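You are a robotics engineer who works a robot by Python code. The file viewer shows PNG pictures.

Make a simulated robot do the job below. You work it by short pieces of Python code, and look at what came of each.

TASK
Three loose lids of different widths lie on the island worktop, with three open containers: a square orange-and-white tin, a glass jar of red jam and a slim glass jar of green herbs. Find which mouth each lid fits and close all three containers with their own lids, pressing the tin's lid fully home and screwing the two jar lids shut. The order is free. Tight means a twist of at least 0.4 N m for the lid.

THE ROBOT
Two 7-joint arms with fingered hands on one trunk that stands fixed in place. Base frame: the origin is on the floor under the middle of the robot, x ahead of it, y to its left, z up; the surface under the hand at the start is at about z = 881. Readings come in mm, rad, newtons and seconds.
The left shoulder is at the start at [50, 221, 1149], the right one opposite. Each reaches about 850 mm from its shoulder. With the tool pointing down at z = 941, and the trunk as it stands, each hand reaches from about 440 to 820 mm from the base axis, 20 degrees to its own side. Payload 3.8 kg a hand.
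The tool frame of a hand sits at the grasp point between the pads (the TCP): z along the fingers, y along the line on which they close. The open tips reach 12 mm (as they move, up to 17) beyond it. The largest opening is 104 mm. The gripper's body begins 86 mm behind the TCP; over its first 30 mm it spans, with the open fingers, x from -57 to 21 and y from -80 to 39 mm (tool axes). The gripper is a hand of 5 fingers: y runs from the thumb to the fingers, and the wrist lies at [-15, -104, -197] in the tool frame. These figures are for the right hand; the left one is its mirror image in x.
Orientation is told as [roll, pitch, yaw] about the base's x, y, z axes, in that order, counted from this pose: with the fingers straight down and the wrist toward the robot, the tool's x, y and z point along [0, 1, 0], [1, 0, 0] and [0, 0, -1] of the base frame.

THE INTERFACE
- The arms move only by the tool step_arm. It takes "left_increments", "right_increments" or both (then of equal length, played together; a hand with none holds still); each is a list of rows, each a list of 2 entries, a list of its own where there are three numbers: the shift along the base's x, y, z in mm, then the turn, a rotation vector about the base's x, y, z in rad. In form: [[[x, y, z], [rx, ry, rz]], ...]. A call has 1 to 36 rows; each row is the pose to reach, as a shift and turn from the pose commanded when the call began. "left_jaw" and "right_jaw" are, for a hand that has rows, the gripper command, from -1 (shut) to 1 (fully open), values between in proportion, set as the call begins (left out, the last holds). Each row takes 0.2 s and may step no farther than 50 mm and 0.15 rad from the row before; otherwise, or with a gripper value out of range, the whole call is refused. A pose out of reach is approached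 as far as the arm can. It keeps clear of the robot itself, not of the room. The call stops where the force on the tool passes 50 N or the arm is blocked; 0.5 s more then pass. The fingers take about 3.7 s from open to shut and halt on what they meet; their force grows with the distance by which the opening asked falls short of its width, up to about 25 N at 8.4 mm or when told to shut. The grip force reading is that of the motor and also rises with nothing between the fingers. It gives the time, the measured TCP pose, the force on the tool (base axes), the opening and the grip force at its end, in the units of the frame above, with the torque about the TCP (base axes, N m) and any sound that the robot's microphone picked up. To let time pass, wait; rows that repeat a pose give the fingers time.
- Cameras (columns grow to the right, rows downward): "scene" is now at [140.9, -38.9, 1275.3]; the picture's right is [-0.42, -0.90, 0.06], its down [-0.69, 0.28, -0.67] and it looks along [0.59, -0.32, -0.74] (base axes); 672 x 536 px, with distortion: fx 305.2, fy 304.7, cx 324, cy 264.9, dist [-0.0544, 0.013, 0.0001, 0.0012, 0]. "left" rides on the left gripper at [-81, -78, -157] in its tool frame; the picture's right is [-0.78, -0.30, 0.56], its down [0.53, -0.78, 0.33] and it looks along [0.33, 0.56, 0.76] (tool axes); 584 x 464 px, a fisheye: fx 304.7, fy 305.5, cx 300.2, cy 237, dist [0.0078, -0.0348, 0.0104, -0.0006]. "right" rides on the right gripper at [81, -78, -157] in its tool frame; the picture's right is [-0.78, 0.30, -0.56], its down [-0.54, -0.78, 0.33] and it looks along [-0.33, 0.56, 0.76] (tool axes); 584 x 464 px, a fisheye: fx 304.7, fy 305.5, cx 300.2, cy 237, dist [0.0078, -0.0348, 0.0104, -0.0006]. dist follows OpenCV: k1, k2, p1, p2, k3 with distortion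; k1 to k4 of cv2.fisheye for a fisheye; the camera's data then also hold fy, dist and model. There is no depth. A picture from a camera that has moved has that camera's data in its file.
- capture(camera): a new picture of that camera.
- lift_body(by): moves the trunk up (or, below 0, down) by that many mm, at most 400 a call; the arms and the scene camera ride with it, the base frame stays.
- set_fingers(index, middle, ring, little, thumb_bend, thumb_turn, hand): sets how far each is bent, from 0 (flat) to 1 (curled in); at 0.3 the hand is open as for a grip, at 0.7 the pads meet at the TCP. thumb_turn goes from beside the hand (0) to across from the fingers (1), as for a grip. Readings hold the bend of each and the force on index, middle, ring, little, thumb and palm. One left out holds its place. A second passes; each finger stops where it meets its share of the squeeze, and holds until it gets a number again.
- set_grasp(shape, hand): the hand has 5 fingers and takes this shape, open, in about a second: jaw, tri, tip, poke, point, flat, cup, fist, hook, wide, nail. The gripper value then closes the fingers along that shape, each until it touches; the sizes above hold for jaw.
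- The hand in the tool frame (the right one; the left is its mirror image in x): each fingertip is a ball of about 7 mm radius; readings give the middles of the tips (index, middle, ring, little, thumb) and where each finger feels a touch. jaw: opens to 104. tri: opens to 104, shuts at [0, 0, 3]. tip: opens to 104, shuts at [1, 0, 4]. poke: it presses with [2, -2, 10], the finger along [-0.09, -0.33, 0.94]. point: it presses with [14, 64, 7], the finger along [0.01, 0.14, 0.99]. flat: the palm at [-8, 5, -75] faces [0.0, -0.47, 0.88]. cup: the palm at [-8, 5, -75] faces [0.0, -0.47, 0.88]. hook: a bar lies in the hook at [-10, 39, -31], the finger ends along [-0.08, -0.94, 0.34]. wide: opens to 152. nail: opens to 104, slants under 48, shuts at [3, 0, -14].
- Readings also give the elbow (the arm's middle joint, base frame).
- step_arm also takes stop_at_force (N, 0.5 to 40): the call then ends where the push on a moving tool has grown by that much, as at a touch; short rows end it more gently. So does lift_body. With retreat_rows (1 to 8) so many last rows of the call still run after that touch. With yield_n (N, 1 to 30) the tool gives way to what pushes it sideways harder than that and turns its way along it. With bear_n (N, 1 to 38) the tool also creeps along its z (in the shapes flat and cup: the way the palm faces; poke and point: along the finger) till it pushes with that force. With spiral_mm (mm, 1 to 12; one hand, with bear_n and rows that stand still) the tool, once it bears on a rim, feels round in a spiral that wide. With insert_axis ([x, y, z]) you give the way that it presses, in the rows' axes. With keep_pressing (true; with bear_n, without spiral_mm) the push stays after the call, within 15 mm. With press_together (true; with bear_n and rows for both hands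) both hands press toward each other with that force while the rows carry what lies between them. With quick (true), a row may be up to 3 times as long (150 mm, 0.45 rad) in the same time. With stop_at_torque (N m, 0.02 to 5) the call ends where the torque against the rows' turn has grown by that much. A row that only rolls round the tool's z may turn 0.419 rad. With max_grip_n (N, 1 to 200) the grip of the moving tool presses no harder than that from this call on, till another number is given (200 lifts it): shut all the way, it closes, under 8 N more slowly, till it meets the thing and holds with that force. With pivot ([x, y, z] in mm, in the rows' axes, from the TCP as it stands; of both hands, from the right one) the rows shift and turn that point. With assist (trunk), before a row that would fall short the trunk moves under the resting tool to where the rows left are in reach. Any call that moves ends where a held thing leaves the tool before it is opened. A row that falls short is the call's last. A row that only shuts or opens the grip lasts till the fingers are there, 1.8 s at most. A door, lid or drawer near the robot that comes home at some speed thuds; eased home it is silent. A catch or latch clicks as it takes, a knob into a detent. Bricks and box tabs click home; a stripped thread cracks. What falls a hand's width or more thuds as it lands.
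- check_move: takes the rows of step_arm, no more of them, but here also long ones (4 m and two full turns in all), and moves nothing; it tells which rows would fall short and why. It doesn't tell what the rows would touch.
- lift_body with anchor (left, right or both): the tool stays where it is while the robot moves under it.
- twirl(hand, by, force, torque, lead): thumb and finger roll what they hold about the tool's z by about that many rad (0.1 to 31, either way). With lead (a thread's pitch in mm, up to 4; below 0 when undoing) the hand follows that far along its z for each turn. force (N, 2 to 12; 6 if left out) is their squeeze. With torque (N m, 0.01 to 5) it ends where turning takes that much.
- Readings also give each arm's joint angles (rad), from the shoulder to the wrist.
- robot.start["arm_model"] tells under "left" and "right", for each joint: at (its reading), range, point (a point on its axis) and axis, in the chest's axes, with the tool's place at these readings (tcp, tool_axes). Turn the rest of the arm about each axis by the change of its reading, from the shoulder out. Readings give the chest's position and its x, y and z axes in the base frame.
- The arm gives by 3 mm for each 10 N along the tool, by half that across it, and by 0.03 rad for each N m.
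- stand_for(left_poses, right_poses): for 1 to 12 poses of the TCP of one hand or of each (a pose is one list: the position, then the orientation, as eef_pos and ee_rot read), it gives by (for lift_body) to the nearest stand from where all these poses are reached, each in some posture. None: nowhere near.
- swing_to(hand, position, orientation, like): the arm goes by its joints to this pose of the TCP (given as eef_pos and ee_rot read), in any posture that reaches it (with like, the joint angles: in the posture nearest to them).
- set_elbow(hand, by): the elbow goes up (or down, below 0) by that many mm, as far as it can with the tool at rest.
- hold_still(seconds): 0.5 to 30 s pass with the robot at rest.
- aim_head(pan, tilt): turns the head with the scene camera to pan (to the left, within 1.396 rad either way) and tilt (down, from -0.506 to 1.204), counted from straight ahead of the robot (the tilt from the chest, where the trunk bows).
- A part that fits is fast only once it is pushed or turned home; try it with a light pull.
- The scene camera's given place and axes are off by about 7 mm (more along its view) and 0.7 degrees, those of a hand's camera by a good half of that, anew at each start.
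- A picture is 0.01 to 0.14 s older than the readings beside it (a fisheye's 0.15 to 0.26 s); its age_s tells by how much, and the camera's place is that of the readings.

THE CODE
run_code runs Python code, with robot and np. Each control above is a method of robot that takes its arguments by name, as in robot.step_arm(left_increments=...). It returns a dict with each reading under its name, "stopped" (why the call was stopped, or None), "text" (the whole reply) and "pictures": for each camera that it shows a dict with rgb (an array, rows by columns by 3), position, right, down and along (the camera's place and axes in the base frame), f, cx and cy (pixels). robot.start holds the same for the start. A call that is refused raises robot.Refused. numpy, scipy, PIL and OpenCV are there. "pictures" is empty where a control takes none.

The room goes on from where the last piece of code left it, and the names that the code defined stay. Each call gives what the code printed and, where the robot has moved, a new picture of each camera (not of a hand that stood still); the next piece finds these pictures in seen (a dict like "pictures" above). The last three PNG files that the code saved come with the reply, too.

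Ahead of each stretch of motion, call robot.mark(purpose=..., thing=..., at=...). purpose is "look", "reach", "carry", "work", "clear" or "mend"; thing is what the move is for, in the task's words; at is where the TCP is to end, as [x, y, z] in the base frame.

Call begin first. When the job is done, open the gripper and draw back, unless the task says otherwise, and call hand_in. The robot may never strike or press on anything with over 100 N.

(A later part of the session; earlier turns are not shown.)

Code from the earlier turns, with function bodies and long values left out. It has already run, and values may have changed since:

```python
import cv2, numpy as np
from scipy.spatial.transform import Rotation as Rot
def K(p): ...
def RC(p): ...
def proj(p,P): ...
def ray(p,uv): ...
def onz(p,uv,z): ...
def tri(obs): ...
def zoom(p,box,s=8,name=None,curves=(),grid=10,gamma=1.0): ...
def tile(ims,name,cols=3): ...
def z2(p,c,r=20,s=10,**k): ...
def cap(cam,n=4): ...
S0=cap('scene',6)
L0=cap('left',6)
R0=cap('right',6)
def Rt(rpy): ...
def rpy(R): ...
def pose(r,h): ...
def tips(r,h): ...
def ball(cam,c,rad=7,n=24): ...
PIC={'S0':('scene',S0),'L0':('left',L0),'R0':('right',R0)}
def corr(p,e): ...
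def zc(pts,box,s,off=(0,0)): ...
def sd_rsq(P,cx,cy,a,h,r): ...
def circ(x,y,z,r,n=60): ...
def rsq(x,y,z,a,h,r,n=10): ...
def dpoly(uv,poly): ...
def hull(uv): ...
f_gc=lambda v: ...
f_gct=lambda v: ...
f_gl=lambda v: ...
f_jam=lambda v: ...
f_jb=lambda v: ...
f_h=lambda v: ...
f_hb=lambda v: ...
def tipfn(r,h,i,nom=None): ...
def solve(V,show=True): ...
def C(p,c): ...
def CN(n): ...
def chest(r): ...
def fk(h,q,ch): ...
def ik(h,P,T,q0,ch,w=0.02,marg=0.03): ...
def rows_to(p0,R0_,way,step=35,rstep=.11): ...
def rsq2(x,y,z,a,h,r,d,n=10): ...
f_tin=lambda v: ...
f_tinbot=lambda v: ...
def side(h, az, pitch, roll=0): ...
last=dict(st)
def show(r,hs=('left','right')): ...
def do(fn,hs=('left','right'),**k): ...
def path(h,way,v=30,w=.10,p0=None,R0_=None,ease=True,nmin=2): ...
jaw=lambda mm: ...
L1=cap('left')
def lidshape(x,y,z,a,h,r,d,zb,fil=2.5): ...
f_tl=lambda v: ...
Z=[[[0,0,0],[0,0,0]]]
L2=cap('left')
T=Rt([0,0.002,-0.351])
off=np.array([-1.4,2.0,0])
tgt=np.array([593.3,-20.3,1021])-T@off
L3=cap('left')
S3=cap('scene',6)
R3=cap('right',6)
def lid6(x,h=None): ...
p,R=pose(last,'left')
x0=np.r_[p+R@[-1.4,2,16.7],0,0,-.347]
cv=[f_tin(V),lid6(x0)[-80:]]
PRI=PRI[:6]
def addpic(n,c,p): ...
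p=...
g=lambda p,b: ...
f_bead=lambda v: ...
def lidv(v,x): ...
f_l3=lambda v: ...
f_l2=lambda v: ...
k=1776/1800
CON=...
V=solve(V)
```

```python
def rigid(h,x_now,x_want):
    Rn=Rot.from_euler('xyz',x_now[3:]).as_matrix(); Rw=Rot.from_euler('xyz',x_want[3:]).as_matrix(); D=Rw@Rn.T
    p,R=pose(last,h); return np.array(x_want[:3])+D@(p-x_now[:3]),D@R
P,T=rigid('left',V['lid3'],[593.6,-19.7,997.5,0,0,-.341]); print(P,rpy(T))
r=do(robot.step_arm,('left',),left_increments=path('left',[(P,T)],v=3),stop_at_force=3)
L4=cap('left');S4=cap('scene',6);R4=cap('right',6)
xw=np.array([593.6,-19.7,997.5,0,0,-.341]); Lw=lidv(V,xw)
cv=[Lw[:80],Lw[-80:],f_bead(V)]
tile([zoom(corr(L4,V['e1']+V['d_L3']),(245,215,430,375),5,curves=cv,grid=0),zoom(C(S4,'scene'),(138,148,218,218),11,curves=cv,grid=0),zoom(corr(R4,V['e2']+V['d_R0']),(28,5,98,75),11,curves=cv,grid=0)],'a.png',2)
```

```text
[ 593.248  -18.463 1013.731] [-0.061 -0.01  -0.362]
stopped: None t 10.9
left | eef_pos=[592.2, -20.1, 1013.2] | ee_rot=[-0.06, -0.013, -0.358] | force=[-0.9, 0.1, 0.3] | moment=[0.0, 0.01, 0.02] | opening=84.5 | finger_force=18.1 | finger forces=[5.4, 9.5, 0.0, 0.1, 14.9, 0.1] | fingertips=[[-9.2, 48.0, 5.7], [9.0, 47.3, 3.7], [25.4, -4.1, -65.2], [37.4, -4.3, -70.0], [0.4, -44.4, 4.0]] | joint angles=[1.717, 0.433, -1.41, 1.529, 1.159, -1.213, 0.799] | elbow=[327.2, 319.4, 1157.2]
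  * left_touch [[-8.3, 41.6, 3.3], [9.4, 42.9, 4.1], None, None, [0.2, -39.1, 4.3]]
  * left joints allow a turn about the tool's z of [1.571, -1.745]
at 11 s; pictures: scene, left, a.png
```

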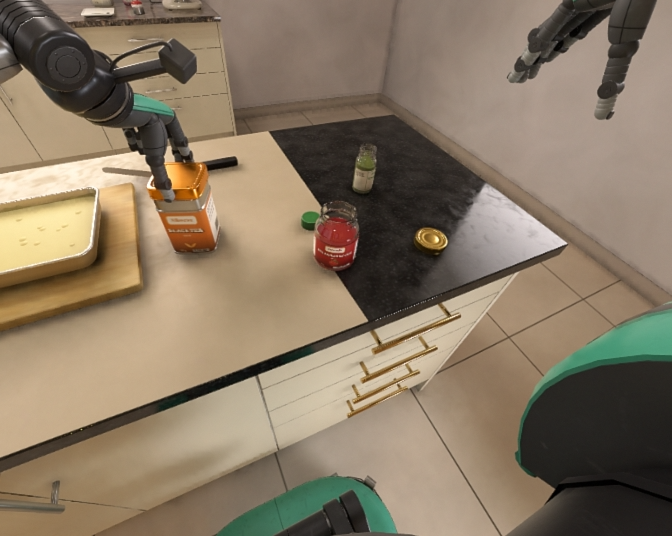

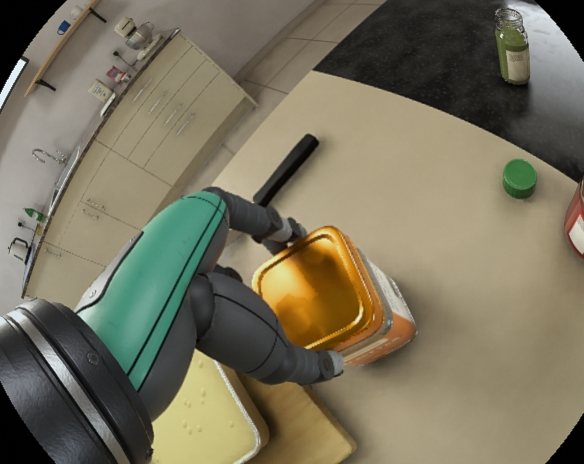

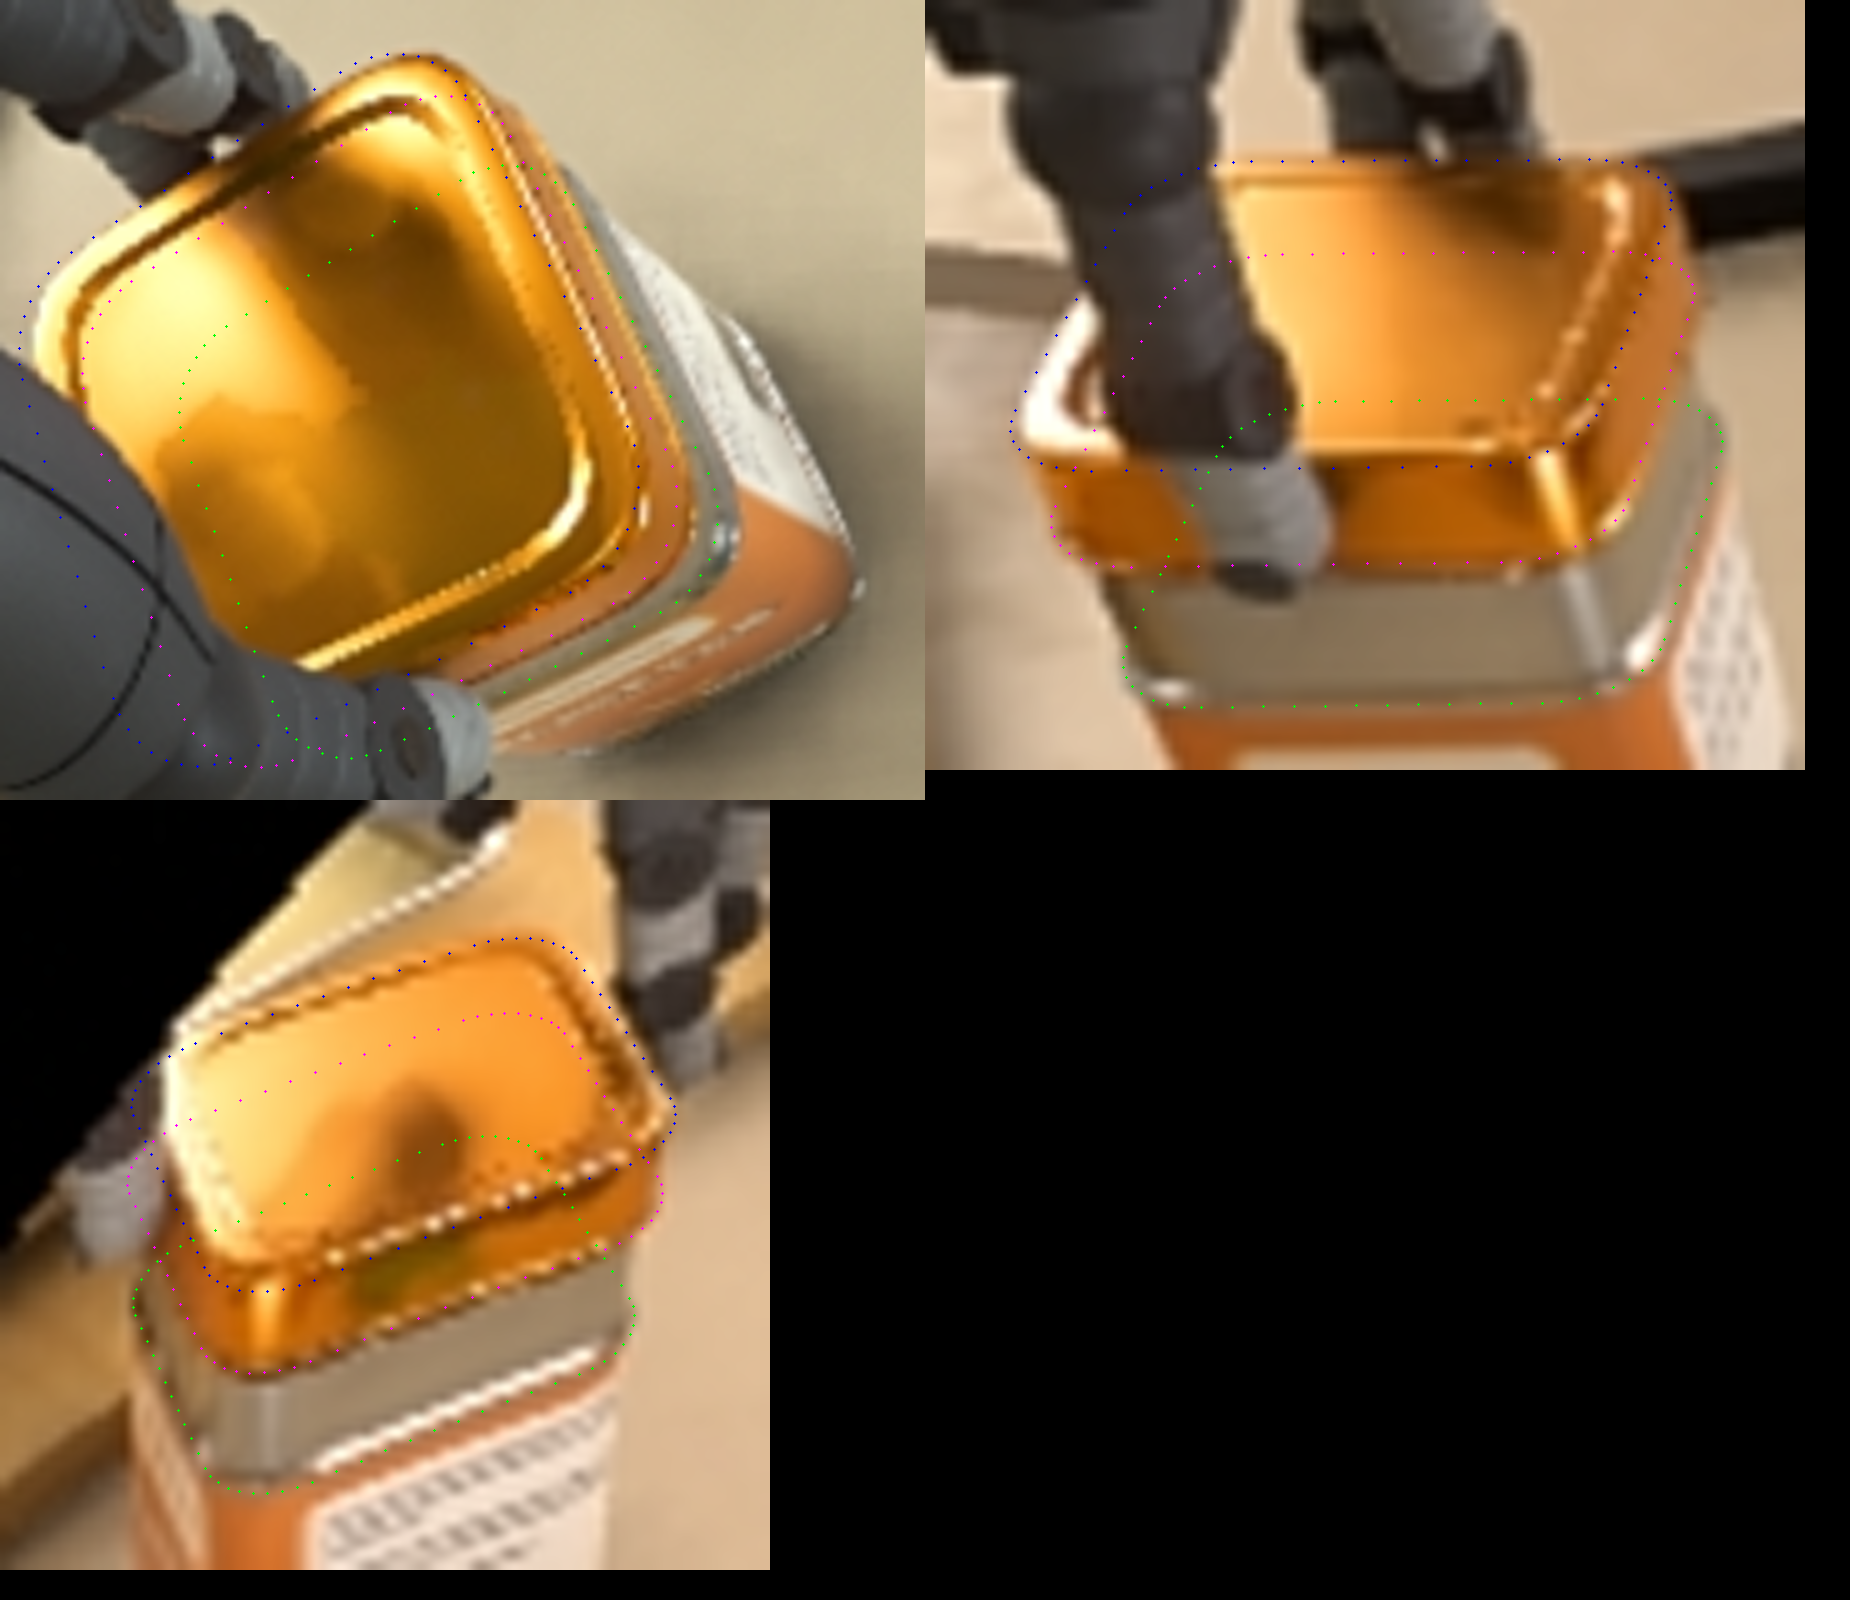

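```python
robot.mark(purpose='work',thing="the tin's lid",at=[593,-19,995])
rows=[[[.6,1.0,-1],[0,0,0]]]+[[[.6,1.0,-z],[0,0,0]] for z in(2.5,4,5.5,7,8.5,10,12,14,16,18,20)]
r=do(robot.step_arm,('left',),left_increments=rows,stop_at_force=6)
def tinview(zb):
    global L4,S4,R4
    L4=cap('left');S4=cap('scene',6);R4=cap('right',6)
    Lw=lidv(V,np.array([593.6,-19.7,zb,0,0,-.341])); cv=[Lw[:80],Lw[-80:],f_bead(V)]
    tile([zoom(corr(L4,V['e1']+V['d_L3']),(245,215,430,375),5,curves=cv,grid=0),zoom(C(S4,'scene'),(138,152,218,222),11,curves=cv,grid=0),zoom(corr(R4,V['e2']+V['d_R0']),(28,10,98,80),11,curves=cv,grid=0)],'a.png',2)
tinview(last['left_eef_pos'][2]-16.2)
```

```text
stopped: None t 13.6
left | eef_pos=[593.1, -18.2, 997.4] | ee_rot=[-0.06, -0.018, -0.357] | force=[-0.1, 1.1, 3.1] | moment=[0.01, -0.02, -0.03] | opening=81.5 | finger_force=18.2 | finger forces=[6.6, 9.4, 0.0, 0.1, 15.7, 0.1] | fingertips=[[-8.3, 48.5, 6.3], [9.0, 47.3, 3.7], [25.4, -4.1, -65.2], [37.4, -4.3, -70.0], [-0.4, -43.6, 3.0]] | joint angles=[1.688, 0.438, -1.421, 1.534, 1.129, -1.187, 0.806] | elbow=[327.1, 319.4, 1148.1]
  * left_touch [[-8.4, 42.2, 2.0], [8.5, 42.5, 4.4], None, None, [-0.1, -39.3, 3.3]]
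  * left joints allow a turn about the tool's z of [1.571, -1.745]
at 14 s; pictures: scene, left, a.png
```

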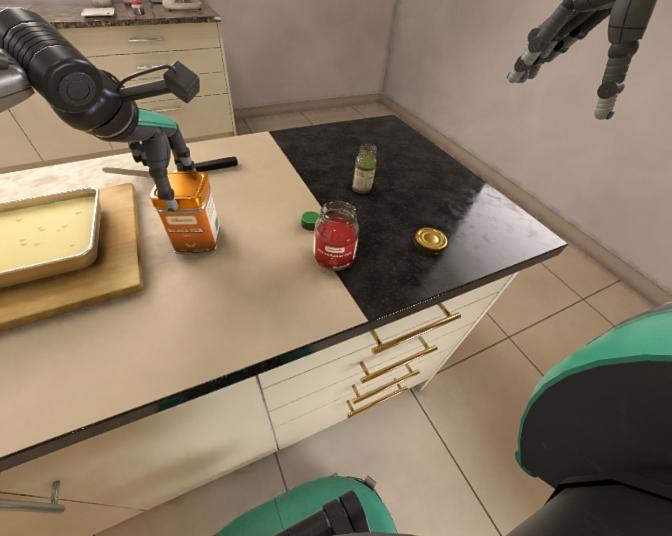

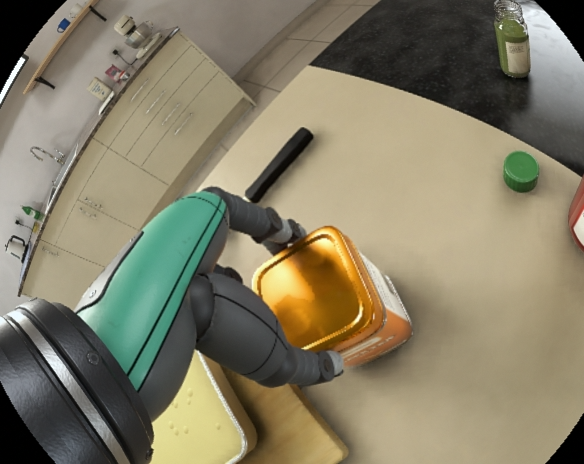

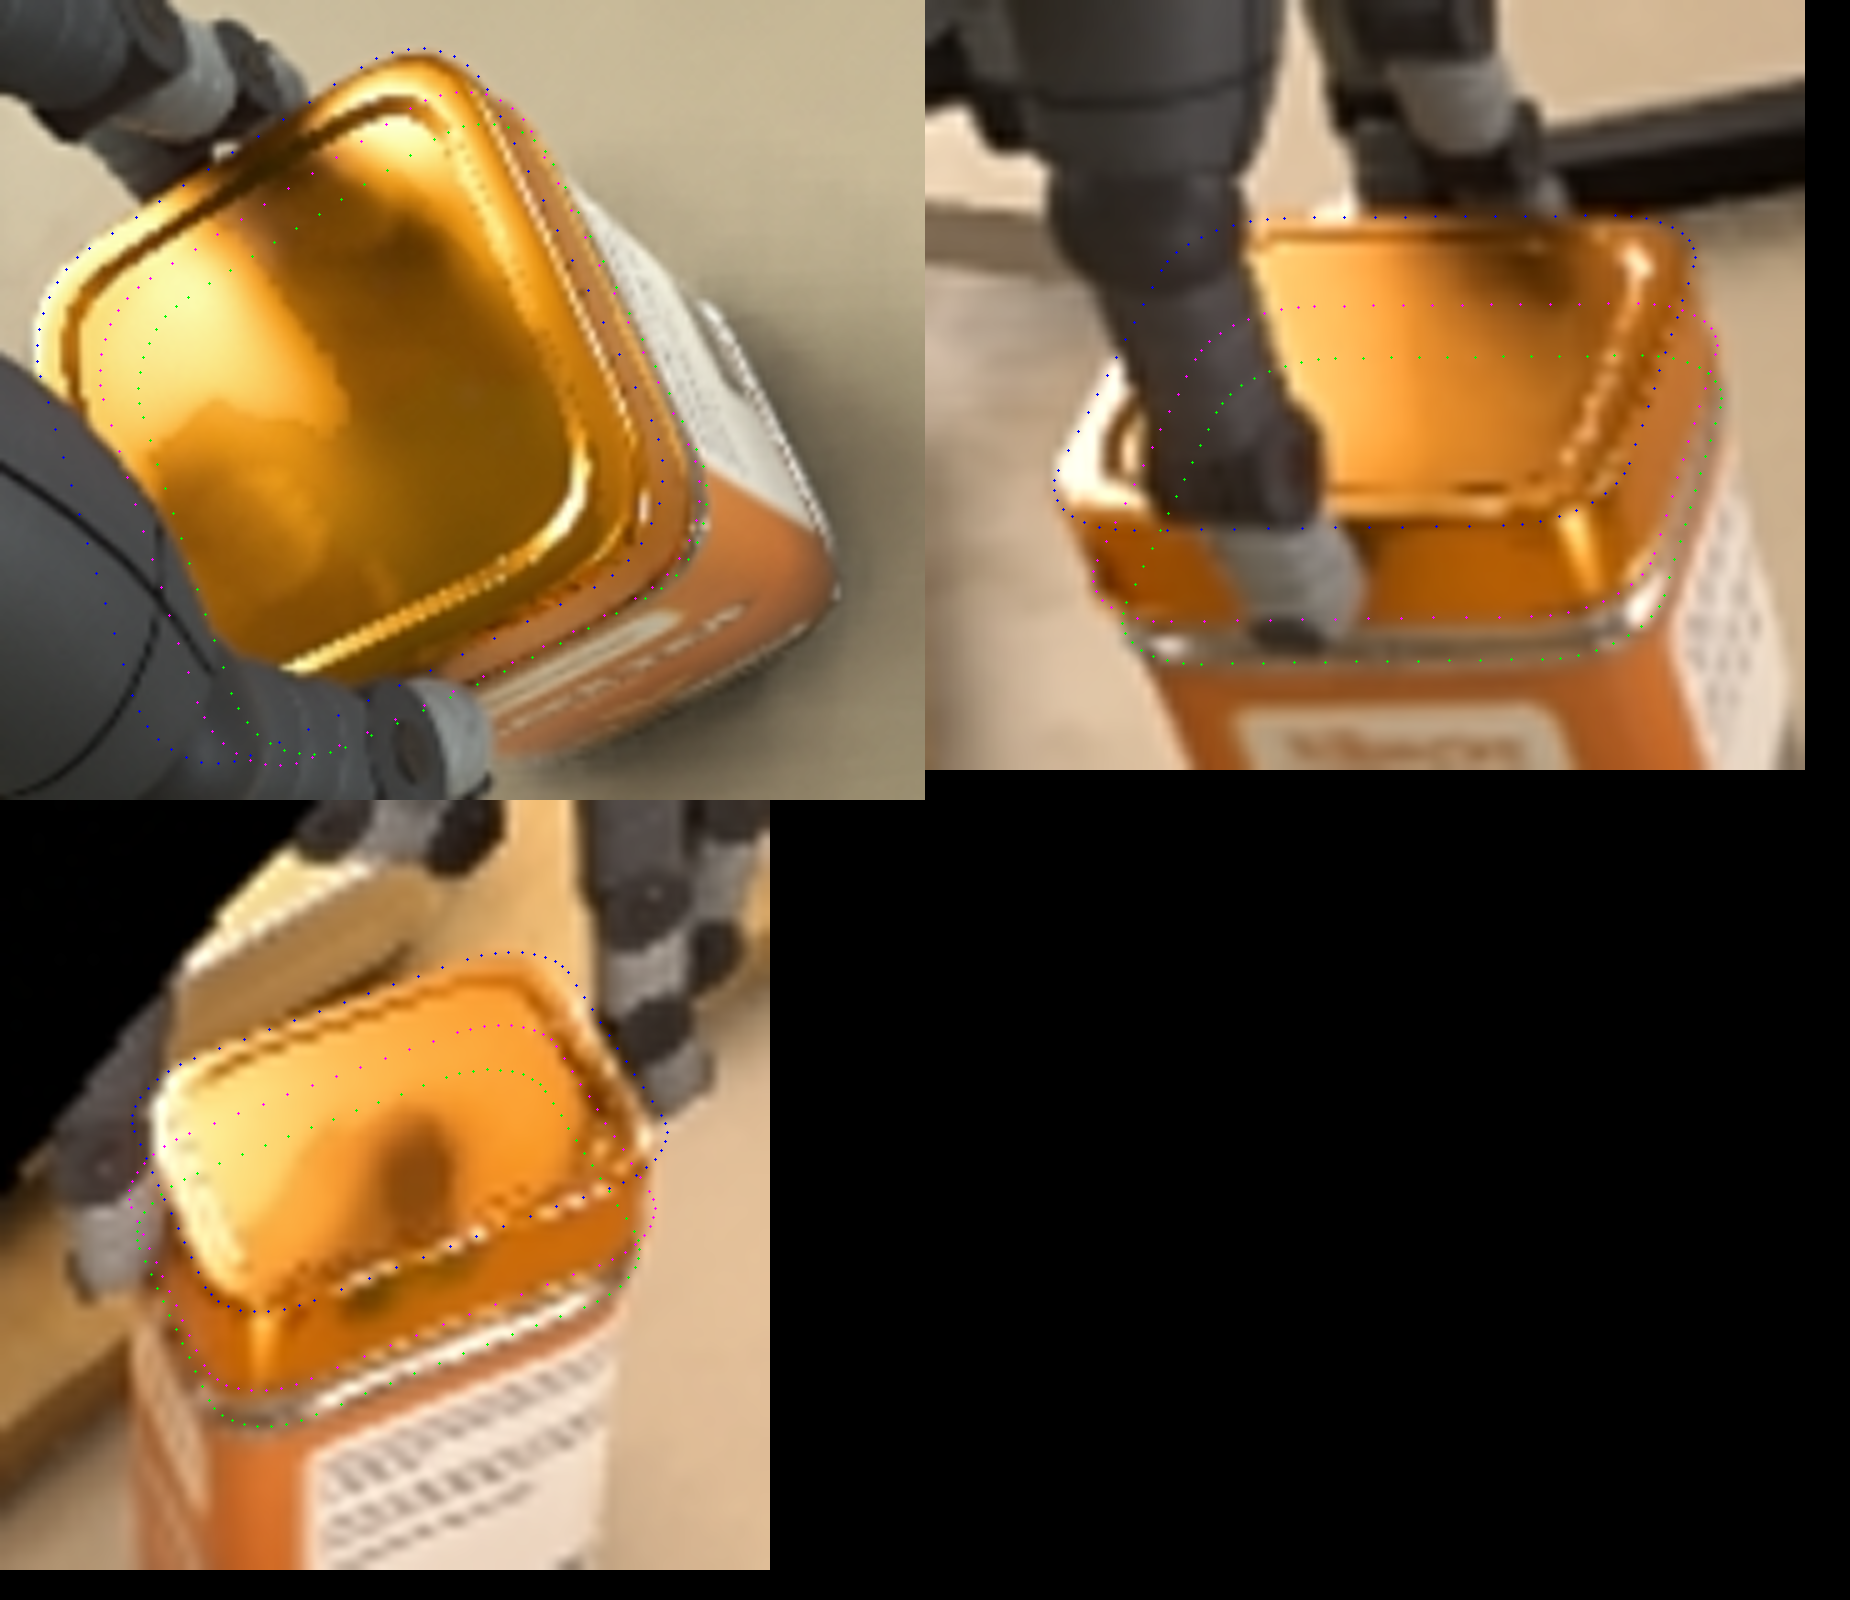

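```python
r=do(robot.step_arm,('left',),left_increments=Z*10,max_grip_n=25,bear_n=20)
tinview(978)
```

```text
stopped: None t 15.8
left | eef_pos=[592.2, -19.7, 994.2] | ee_rot=[-0.066, -0.019, -0.364] | force=[-0.6, 2.6, 20.0] | moment=[0.05, 0.03, 0.05] | opening=81.1 | finger_force=25.8 | finger forces=[10.5, 12.1, 0.0, 0.0, 22.6, 0.1] | fingertips=[[-8.3, 48.5, 6.3], [9.0, 45.5, 4.0], [25.4, -4.1, -65.2], [37.4, -4.3, -70.0], [-0.4, -43.6, 3.0]] | joint angles=[1.677, 0.44, -1.419, 1.531, 1.126, -1.176, 0.799] | elbow=[325.2, 318.3, 1146.6]
  * left_mean force [-0.41, 1.59, 16.65]
  * left_touch [[-7.9, 41.9, 2.2], [9.4, 41.9, 4.0], None, None, [0.6, -40.2, 3.5]]
  * right_mean force [-0.09, -0.14, 0.08]
  * left joints allow a turn about the tool's z of [1.571, -1.745]
  * heard snap
at 16 s; pictures: scene, a.png
```

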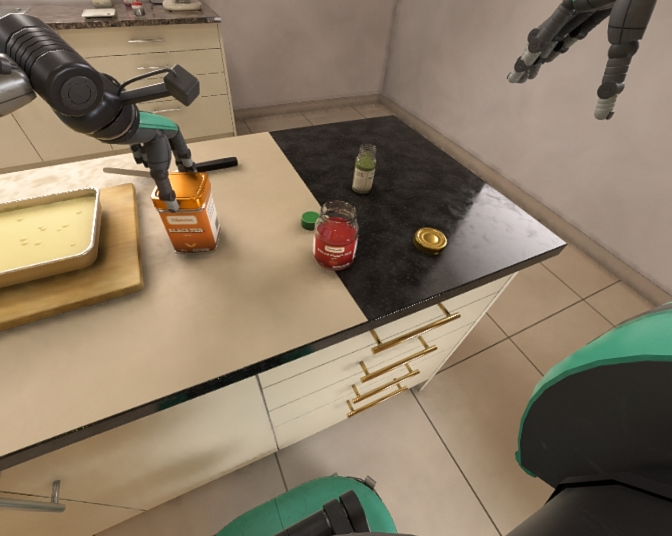

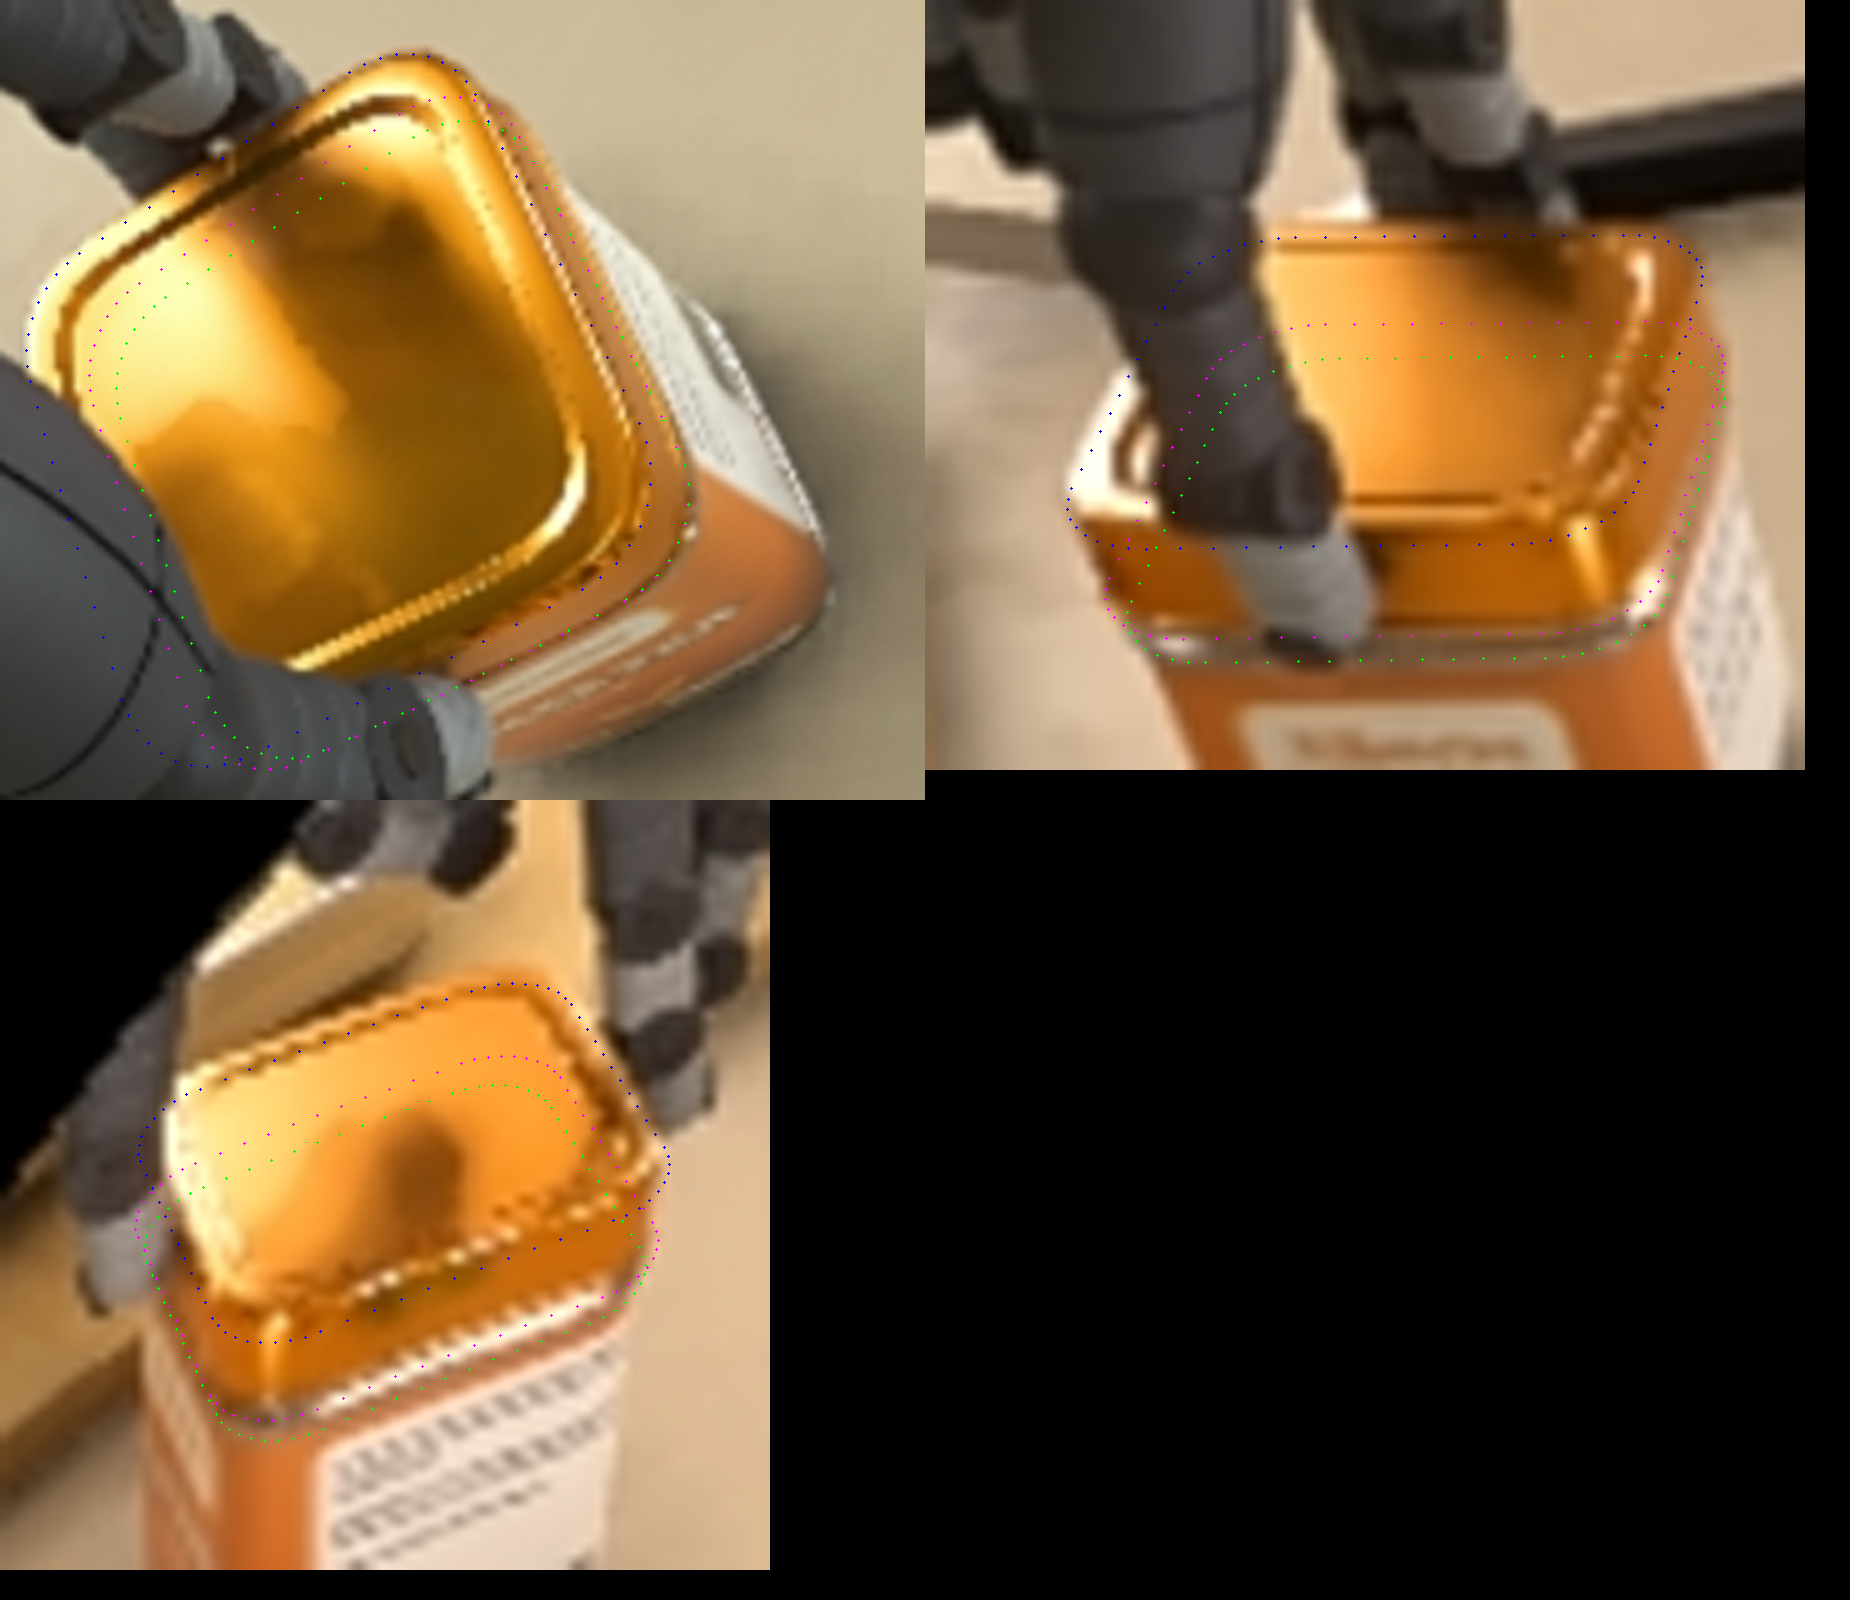

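```python
rows=[[[0,0,z],[0,0,0]] for z in(3,6,8,9.5,9.5,9.5,9.5)]
r=do(robot.step_arm,('left',),left_increments=rows)
S5=cap('scene',6);R5=cap('right',6)
cv=[f_tinbot(V),f_bead(V)]
tile([zoom(C(S5,'scene'),(138,160,238,260),8,curves=cv,grid=0),zoom(corr(R5,V['e2']+V['d_R0']),(20,15,120,115),8,curves=cv,grid=0)],'a.png',2)
```

```text
stopped: None t 17.3
left | eef_pos=[593.3, -20.4, 994.8] | ee_rot=[-0.063, -0.012, -0.364] | force=[0.0, 0.2, 6.7] | moment=[-0.03, 0.0, 0.03] | opening=81.5 | finger_force=25.2 | finger forces=[9.5, 12.3, 0.0, 0.0, 22.1, 0.0] | fingertips=[[-7.6, 46.6, 6.0], [9.0, 45.5, 4.0], [25.4, -4.1, -65.2], [37.4, -4.3, -70.0], [-0.4, -43.6, 3.0]] | joint angles=[1.679, 0.438, -1.415, 1.531, 1.131, -1.187, 0.796] | elbow=[327.5, 318.3, 1141.9]
  * left_mean force [-0.21, 0.85, 6.54]
  * left_touch [[-8.1, 42.5, 2.3], [8.7, 41.2, 3.9], None, None, [-0.1, -40.4, 2.9]]
  * right_mean force [0.25, -0.55, -0.12]
  * left joints allow a turn about the tool's z of [1.571, -1.745]
at 17 s; pictures: scene, a.png
```

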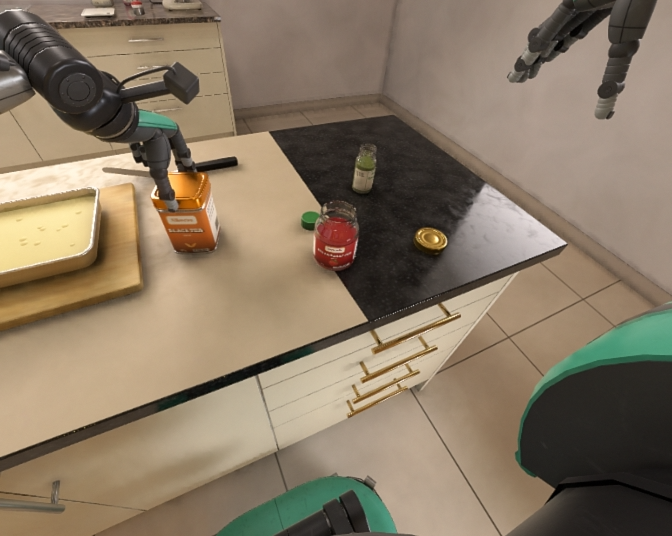

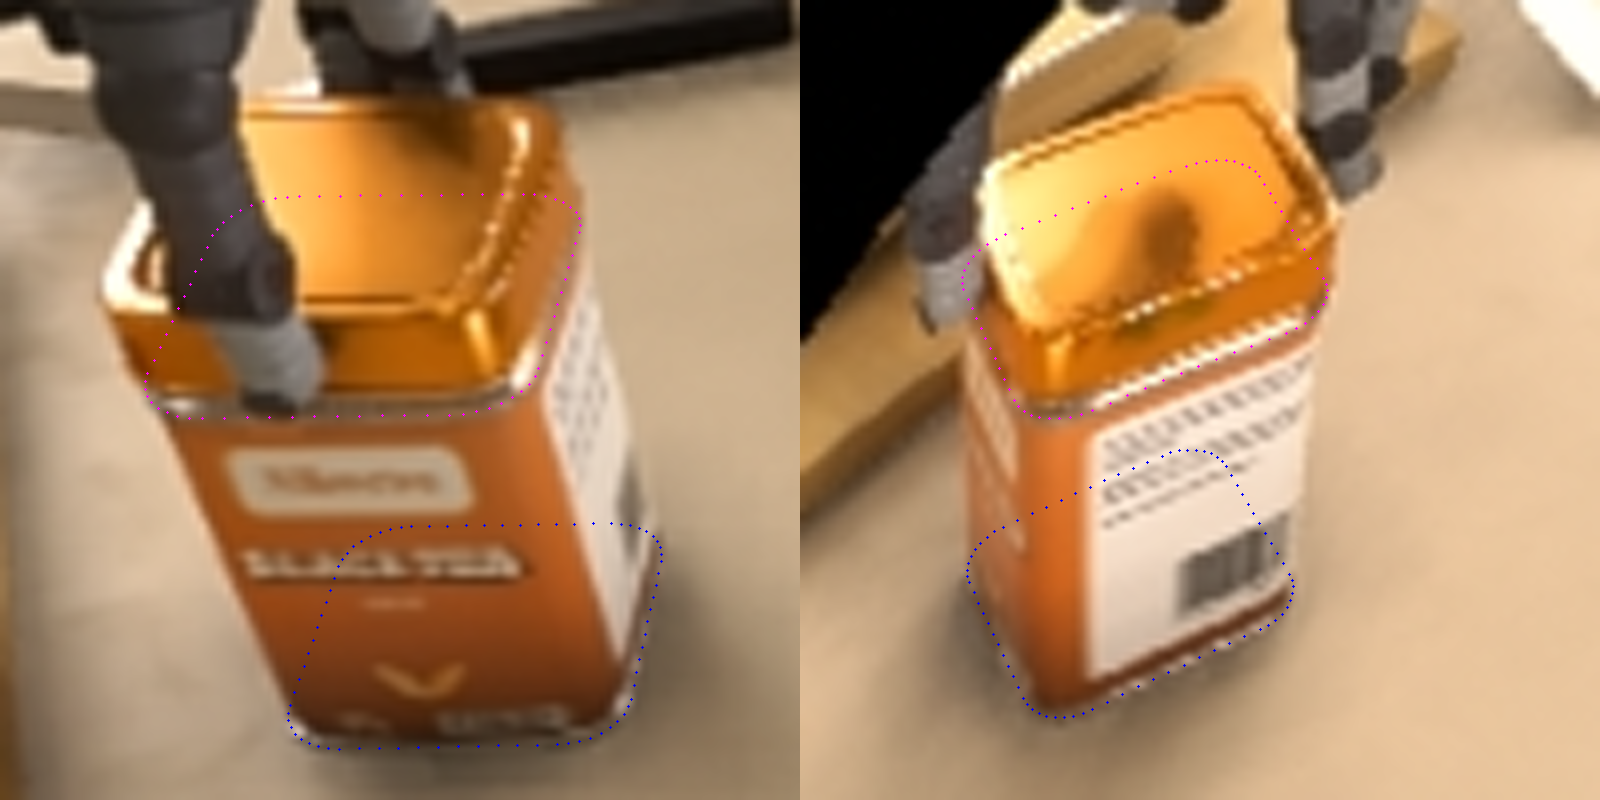

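```python
rows=[[[0,0,z],[0,0,0]] for z in(4,8,11,11,11,11)]
r=do(robot.step_arm,('left',),left_increments=rows)
S5=cap('scene',6);R5=cap('right',6)
tile([zoom(C(S5,'scene'),(138,160,238,260),8,curves=cv,grid=0),zoom(corr(R5,V['e2']+V['d_R0']),(20,15,120,115),8,curves=cv,grid=0)],'a.png',2)
```

```text
stopped: None t 18.6
left | eef_pos=[593.6, -19.1, 1001.1] | ee_rot=[-0.06, -0.005, -0.367] | force=[-0.5, -0.8, -2.1] | moment=[0.05, 0.04, 0.02] | opening=81.7 | finger_force=25.0 | finger forces=[9.5, 12.4, 0.0, 0.0, 22.1, 0.0] | fingertips=[[-8.4, 48.0, 6.1], [9.0, 45.5, 4.0], [25.4, -4.1, -65.2], [37.4, -4.3, -70.0], [-0.4, -43.6, 3.0]] | joint angles=[1.688, 0.433, -1.405, 1.524, 1.143, -1.203, 0.785] | elbow=[328.5, 318.2, 1148.0]
  * left_mean force [0.06, -0.04, -2.24]
  * left_touch [[-8.2, 42.6, 2.8], [8.8, 41.5, 4.0], None, None, [0.5, -39.0, 2.8]]
  * right_mean force [-0.14, 0.03, -0.07]
  * left joints allow a turn about the tool's z of [1.571, -1.745]
at 19 s; pictures: scene, left, a.png
```

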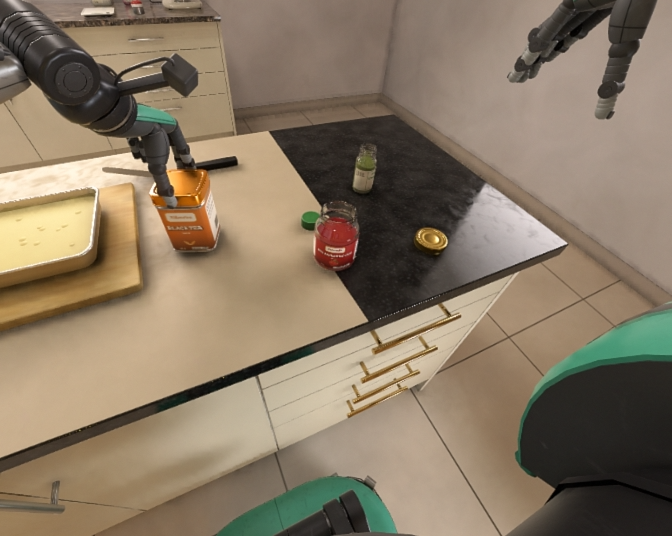

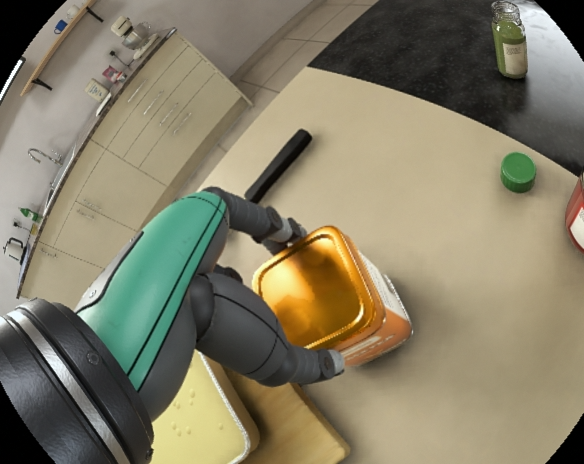

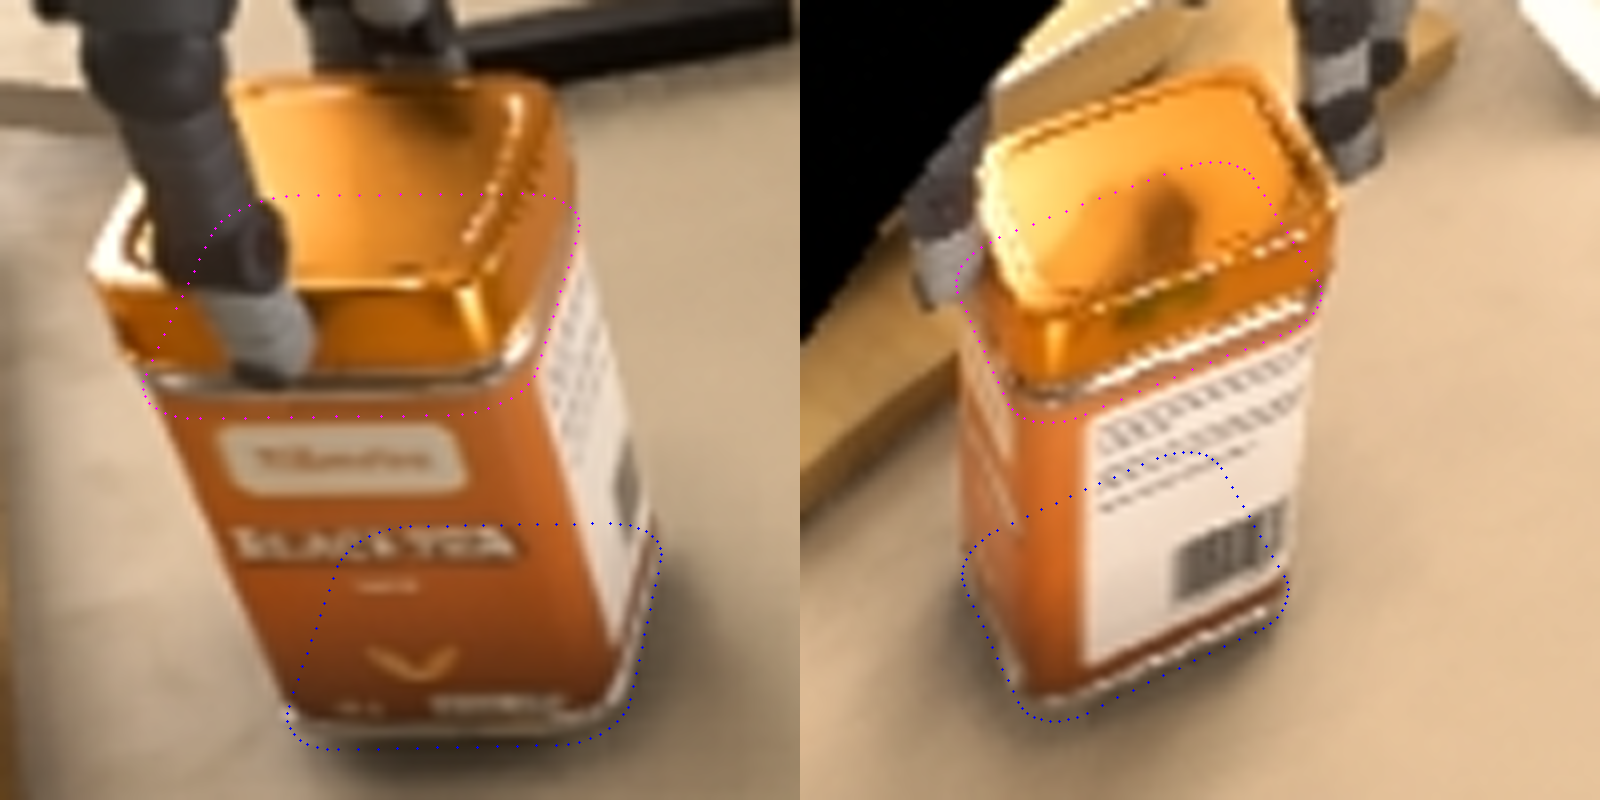

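```python
r=do(robot.step_arm,('left',),left_increments=[[[0,0,-z],[0,0,0]] for z in(4,7,10,12)],stop_at_force=6)
robot.mark(purpose='clear',thing="the tin's lid",at=[590,-20,1040])
r=do(robot.step_arm,('left',),left_increments=Z,left_jaw=1)
```

```text
stopped: stopped in row 4 (left hand): the force on the tool changed by as much as was asked; the commanded pose now lies on the row's line, as far along as the tool got t 20.1
left | eef_pos=[593.0, -19.8, 995.9] | ee_rot=[-0.061, -0.007, -0.366] | force=[-0.2, 0.3, 0.8] | moment=[-0.01, 0.01, -0.02] | opening=81.7 | finger_force=24.7 | finger forces=[9.3, 12.1, 0.1, 0.1, 22.5, 0.0] | fingertips=[[-8.4, 48.0, 6.1], [9.0, 45.5, 4.0], [25.4, -4.1, -65.2], [37.4, -4.3, -70.0], [-0.4, -43.6, 3.0]] | joint angles=[1.677, 0.433, -1.407, 1.524, 1.133, -1.196, 0.787] | elbow=[326.0, 317.3, 1144.0]
  * left_touch [[-7.4, 42.0, 2.7], [9.2, 41.7, 4.4], None, None, [-0.5, -38.7, 2.9]]
  * left joints allow a turn about the tool's z of [1.571, -1.745]
  * stopped in row 4 (left hand) the force on the tool changed by as much as was asked; the commanded pose now lies on the row's line, as far along as the tool got
stopped: None t 22.8
left | eef_pos=[592.7, -19.1, 993.6] | ee_rot=[-0.062, -0.004, -0.367] | force=[-1.0, 0.4, 0.0] | moment=[0.02, 0.01, -0.03] | opening=95.4 | finger_force=0.0 | finger forces=[0.1, 0.1, 0.0, 0.1, 0.0, 0.1] | fingertips=[[-9.2, 59.1, 3.7], [9.4, 59.5, 4.4], [24.7, -7.6, -55.1], [36.1, -8.3, -60.8], [-0.3, -59.8, 0.7]] | joint angles=[1.676, 0.436, -1.407, 1.529, 1.131, -1.196, 0.791] | elbow=[327.0, 317.8, 1144.9]
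  * left_mean force [0.06, 0.26, 0.35]
  * right_mean force [-0.1, 0.07, -0.12]
  * left joints allow a turn about the tool's z of [1.571, -1.745]
at 23 s; pictures: scene, left
```

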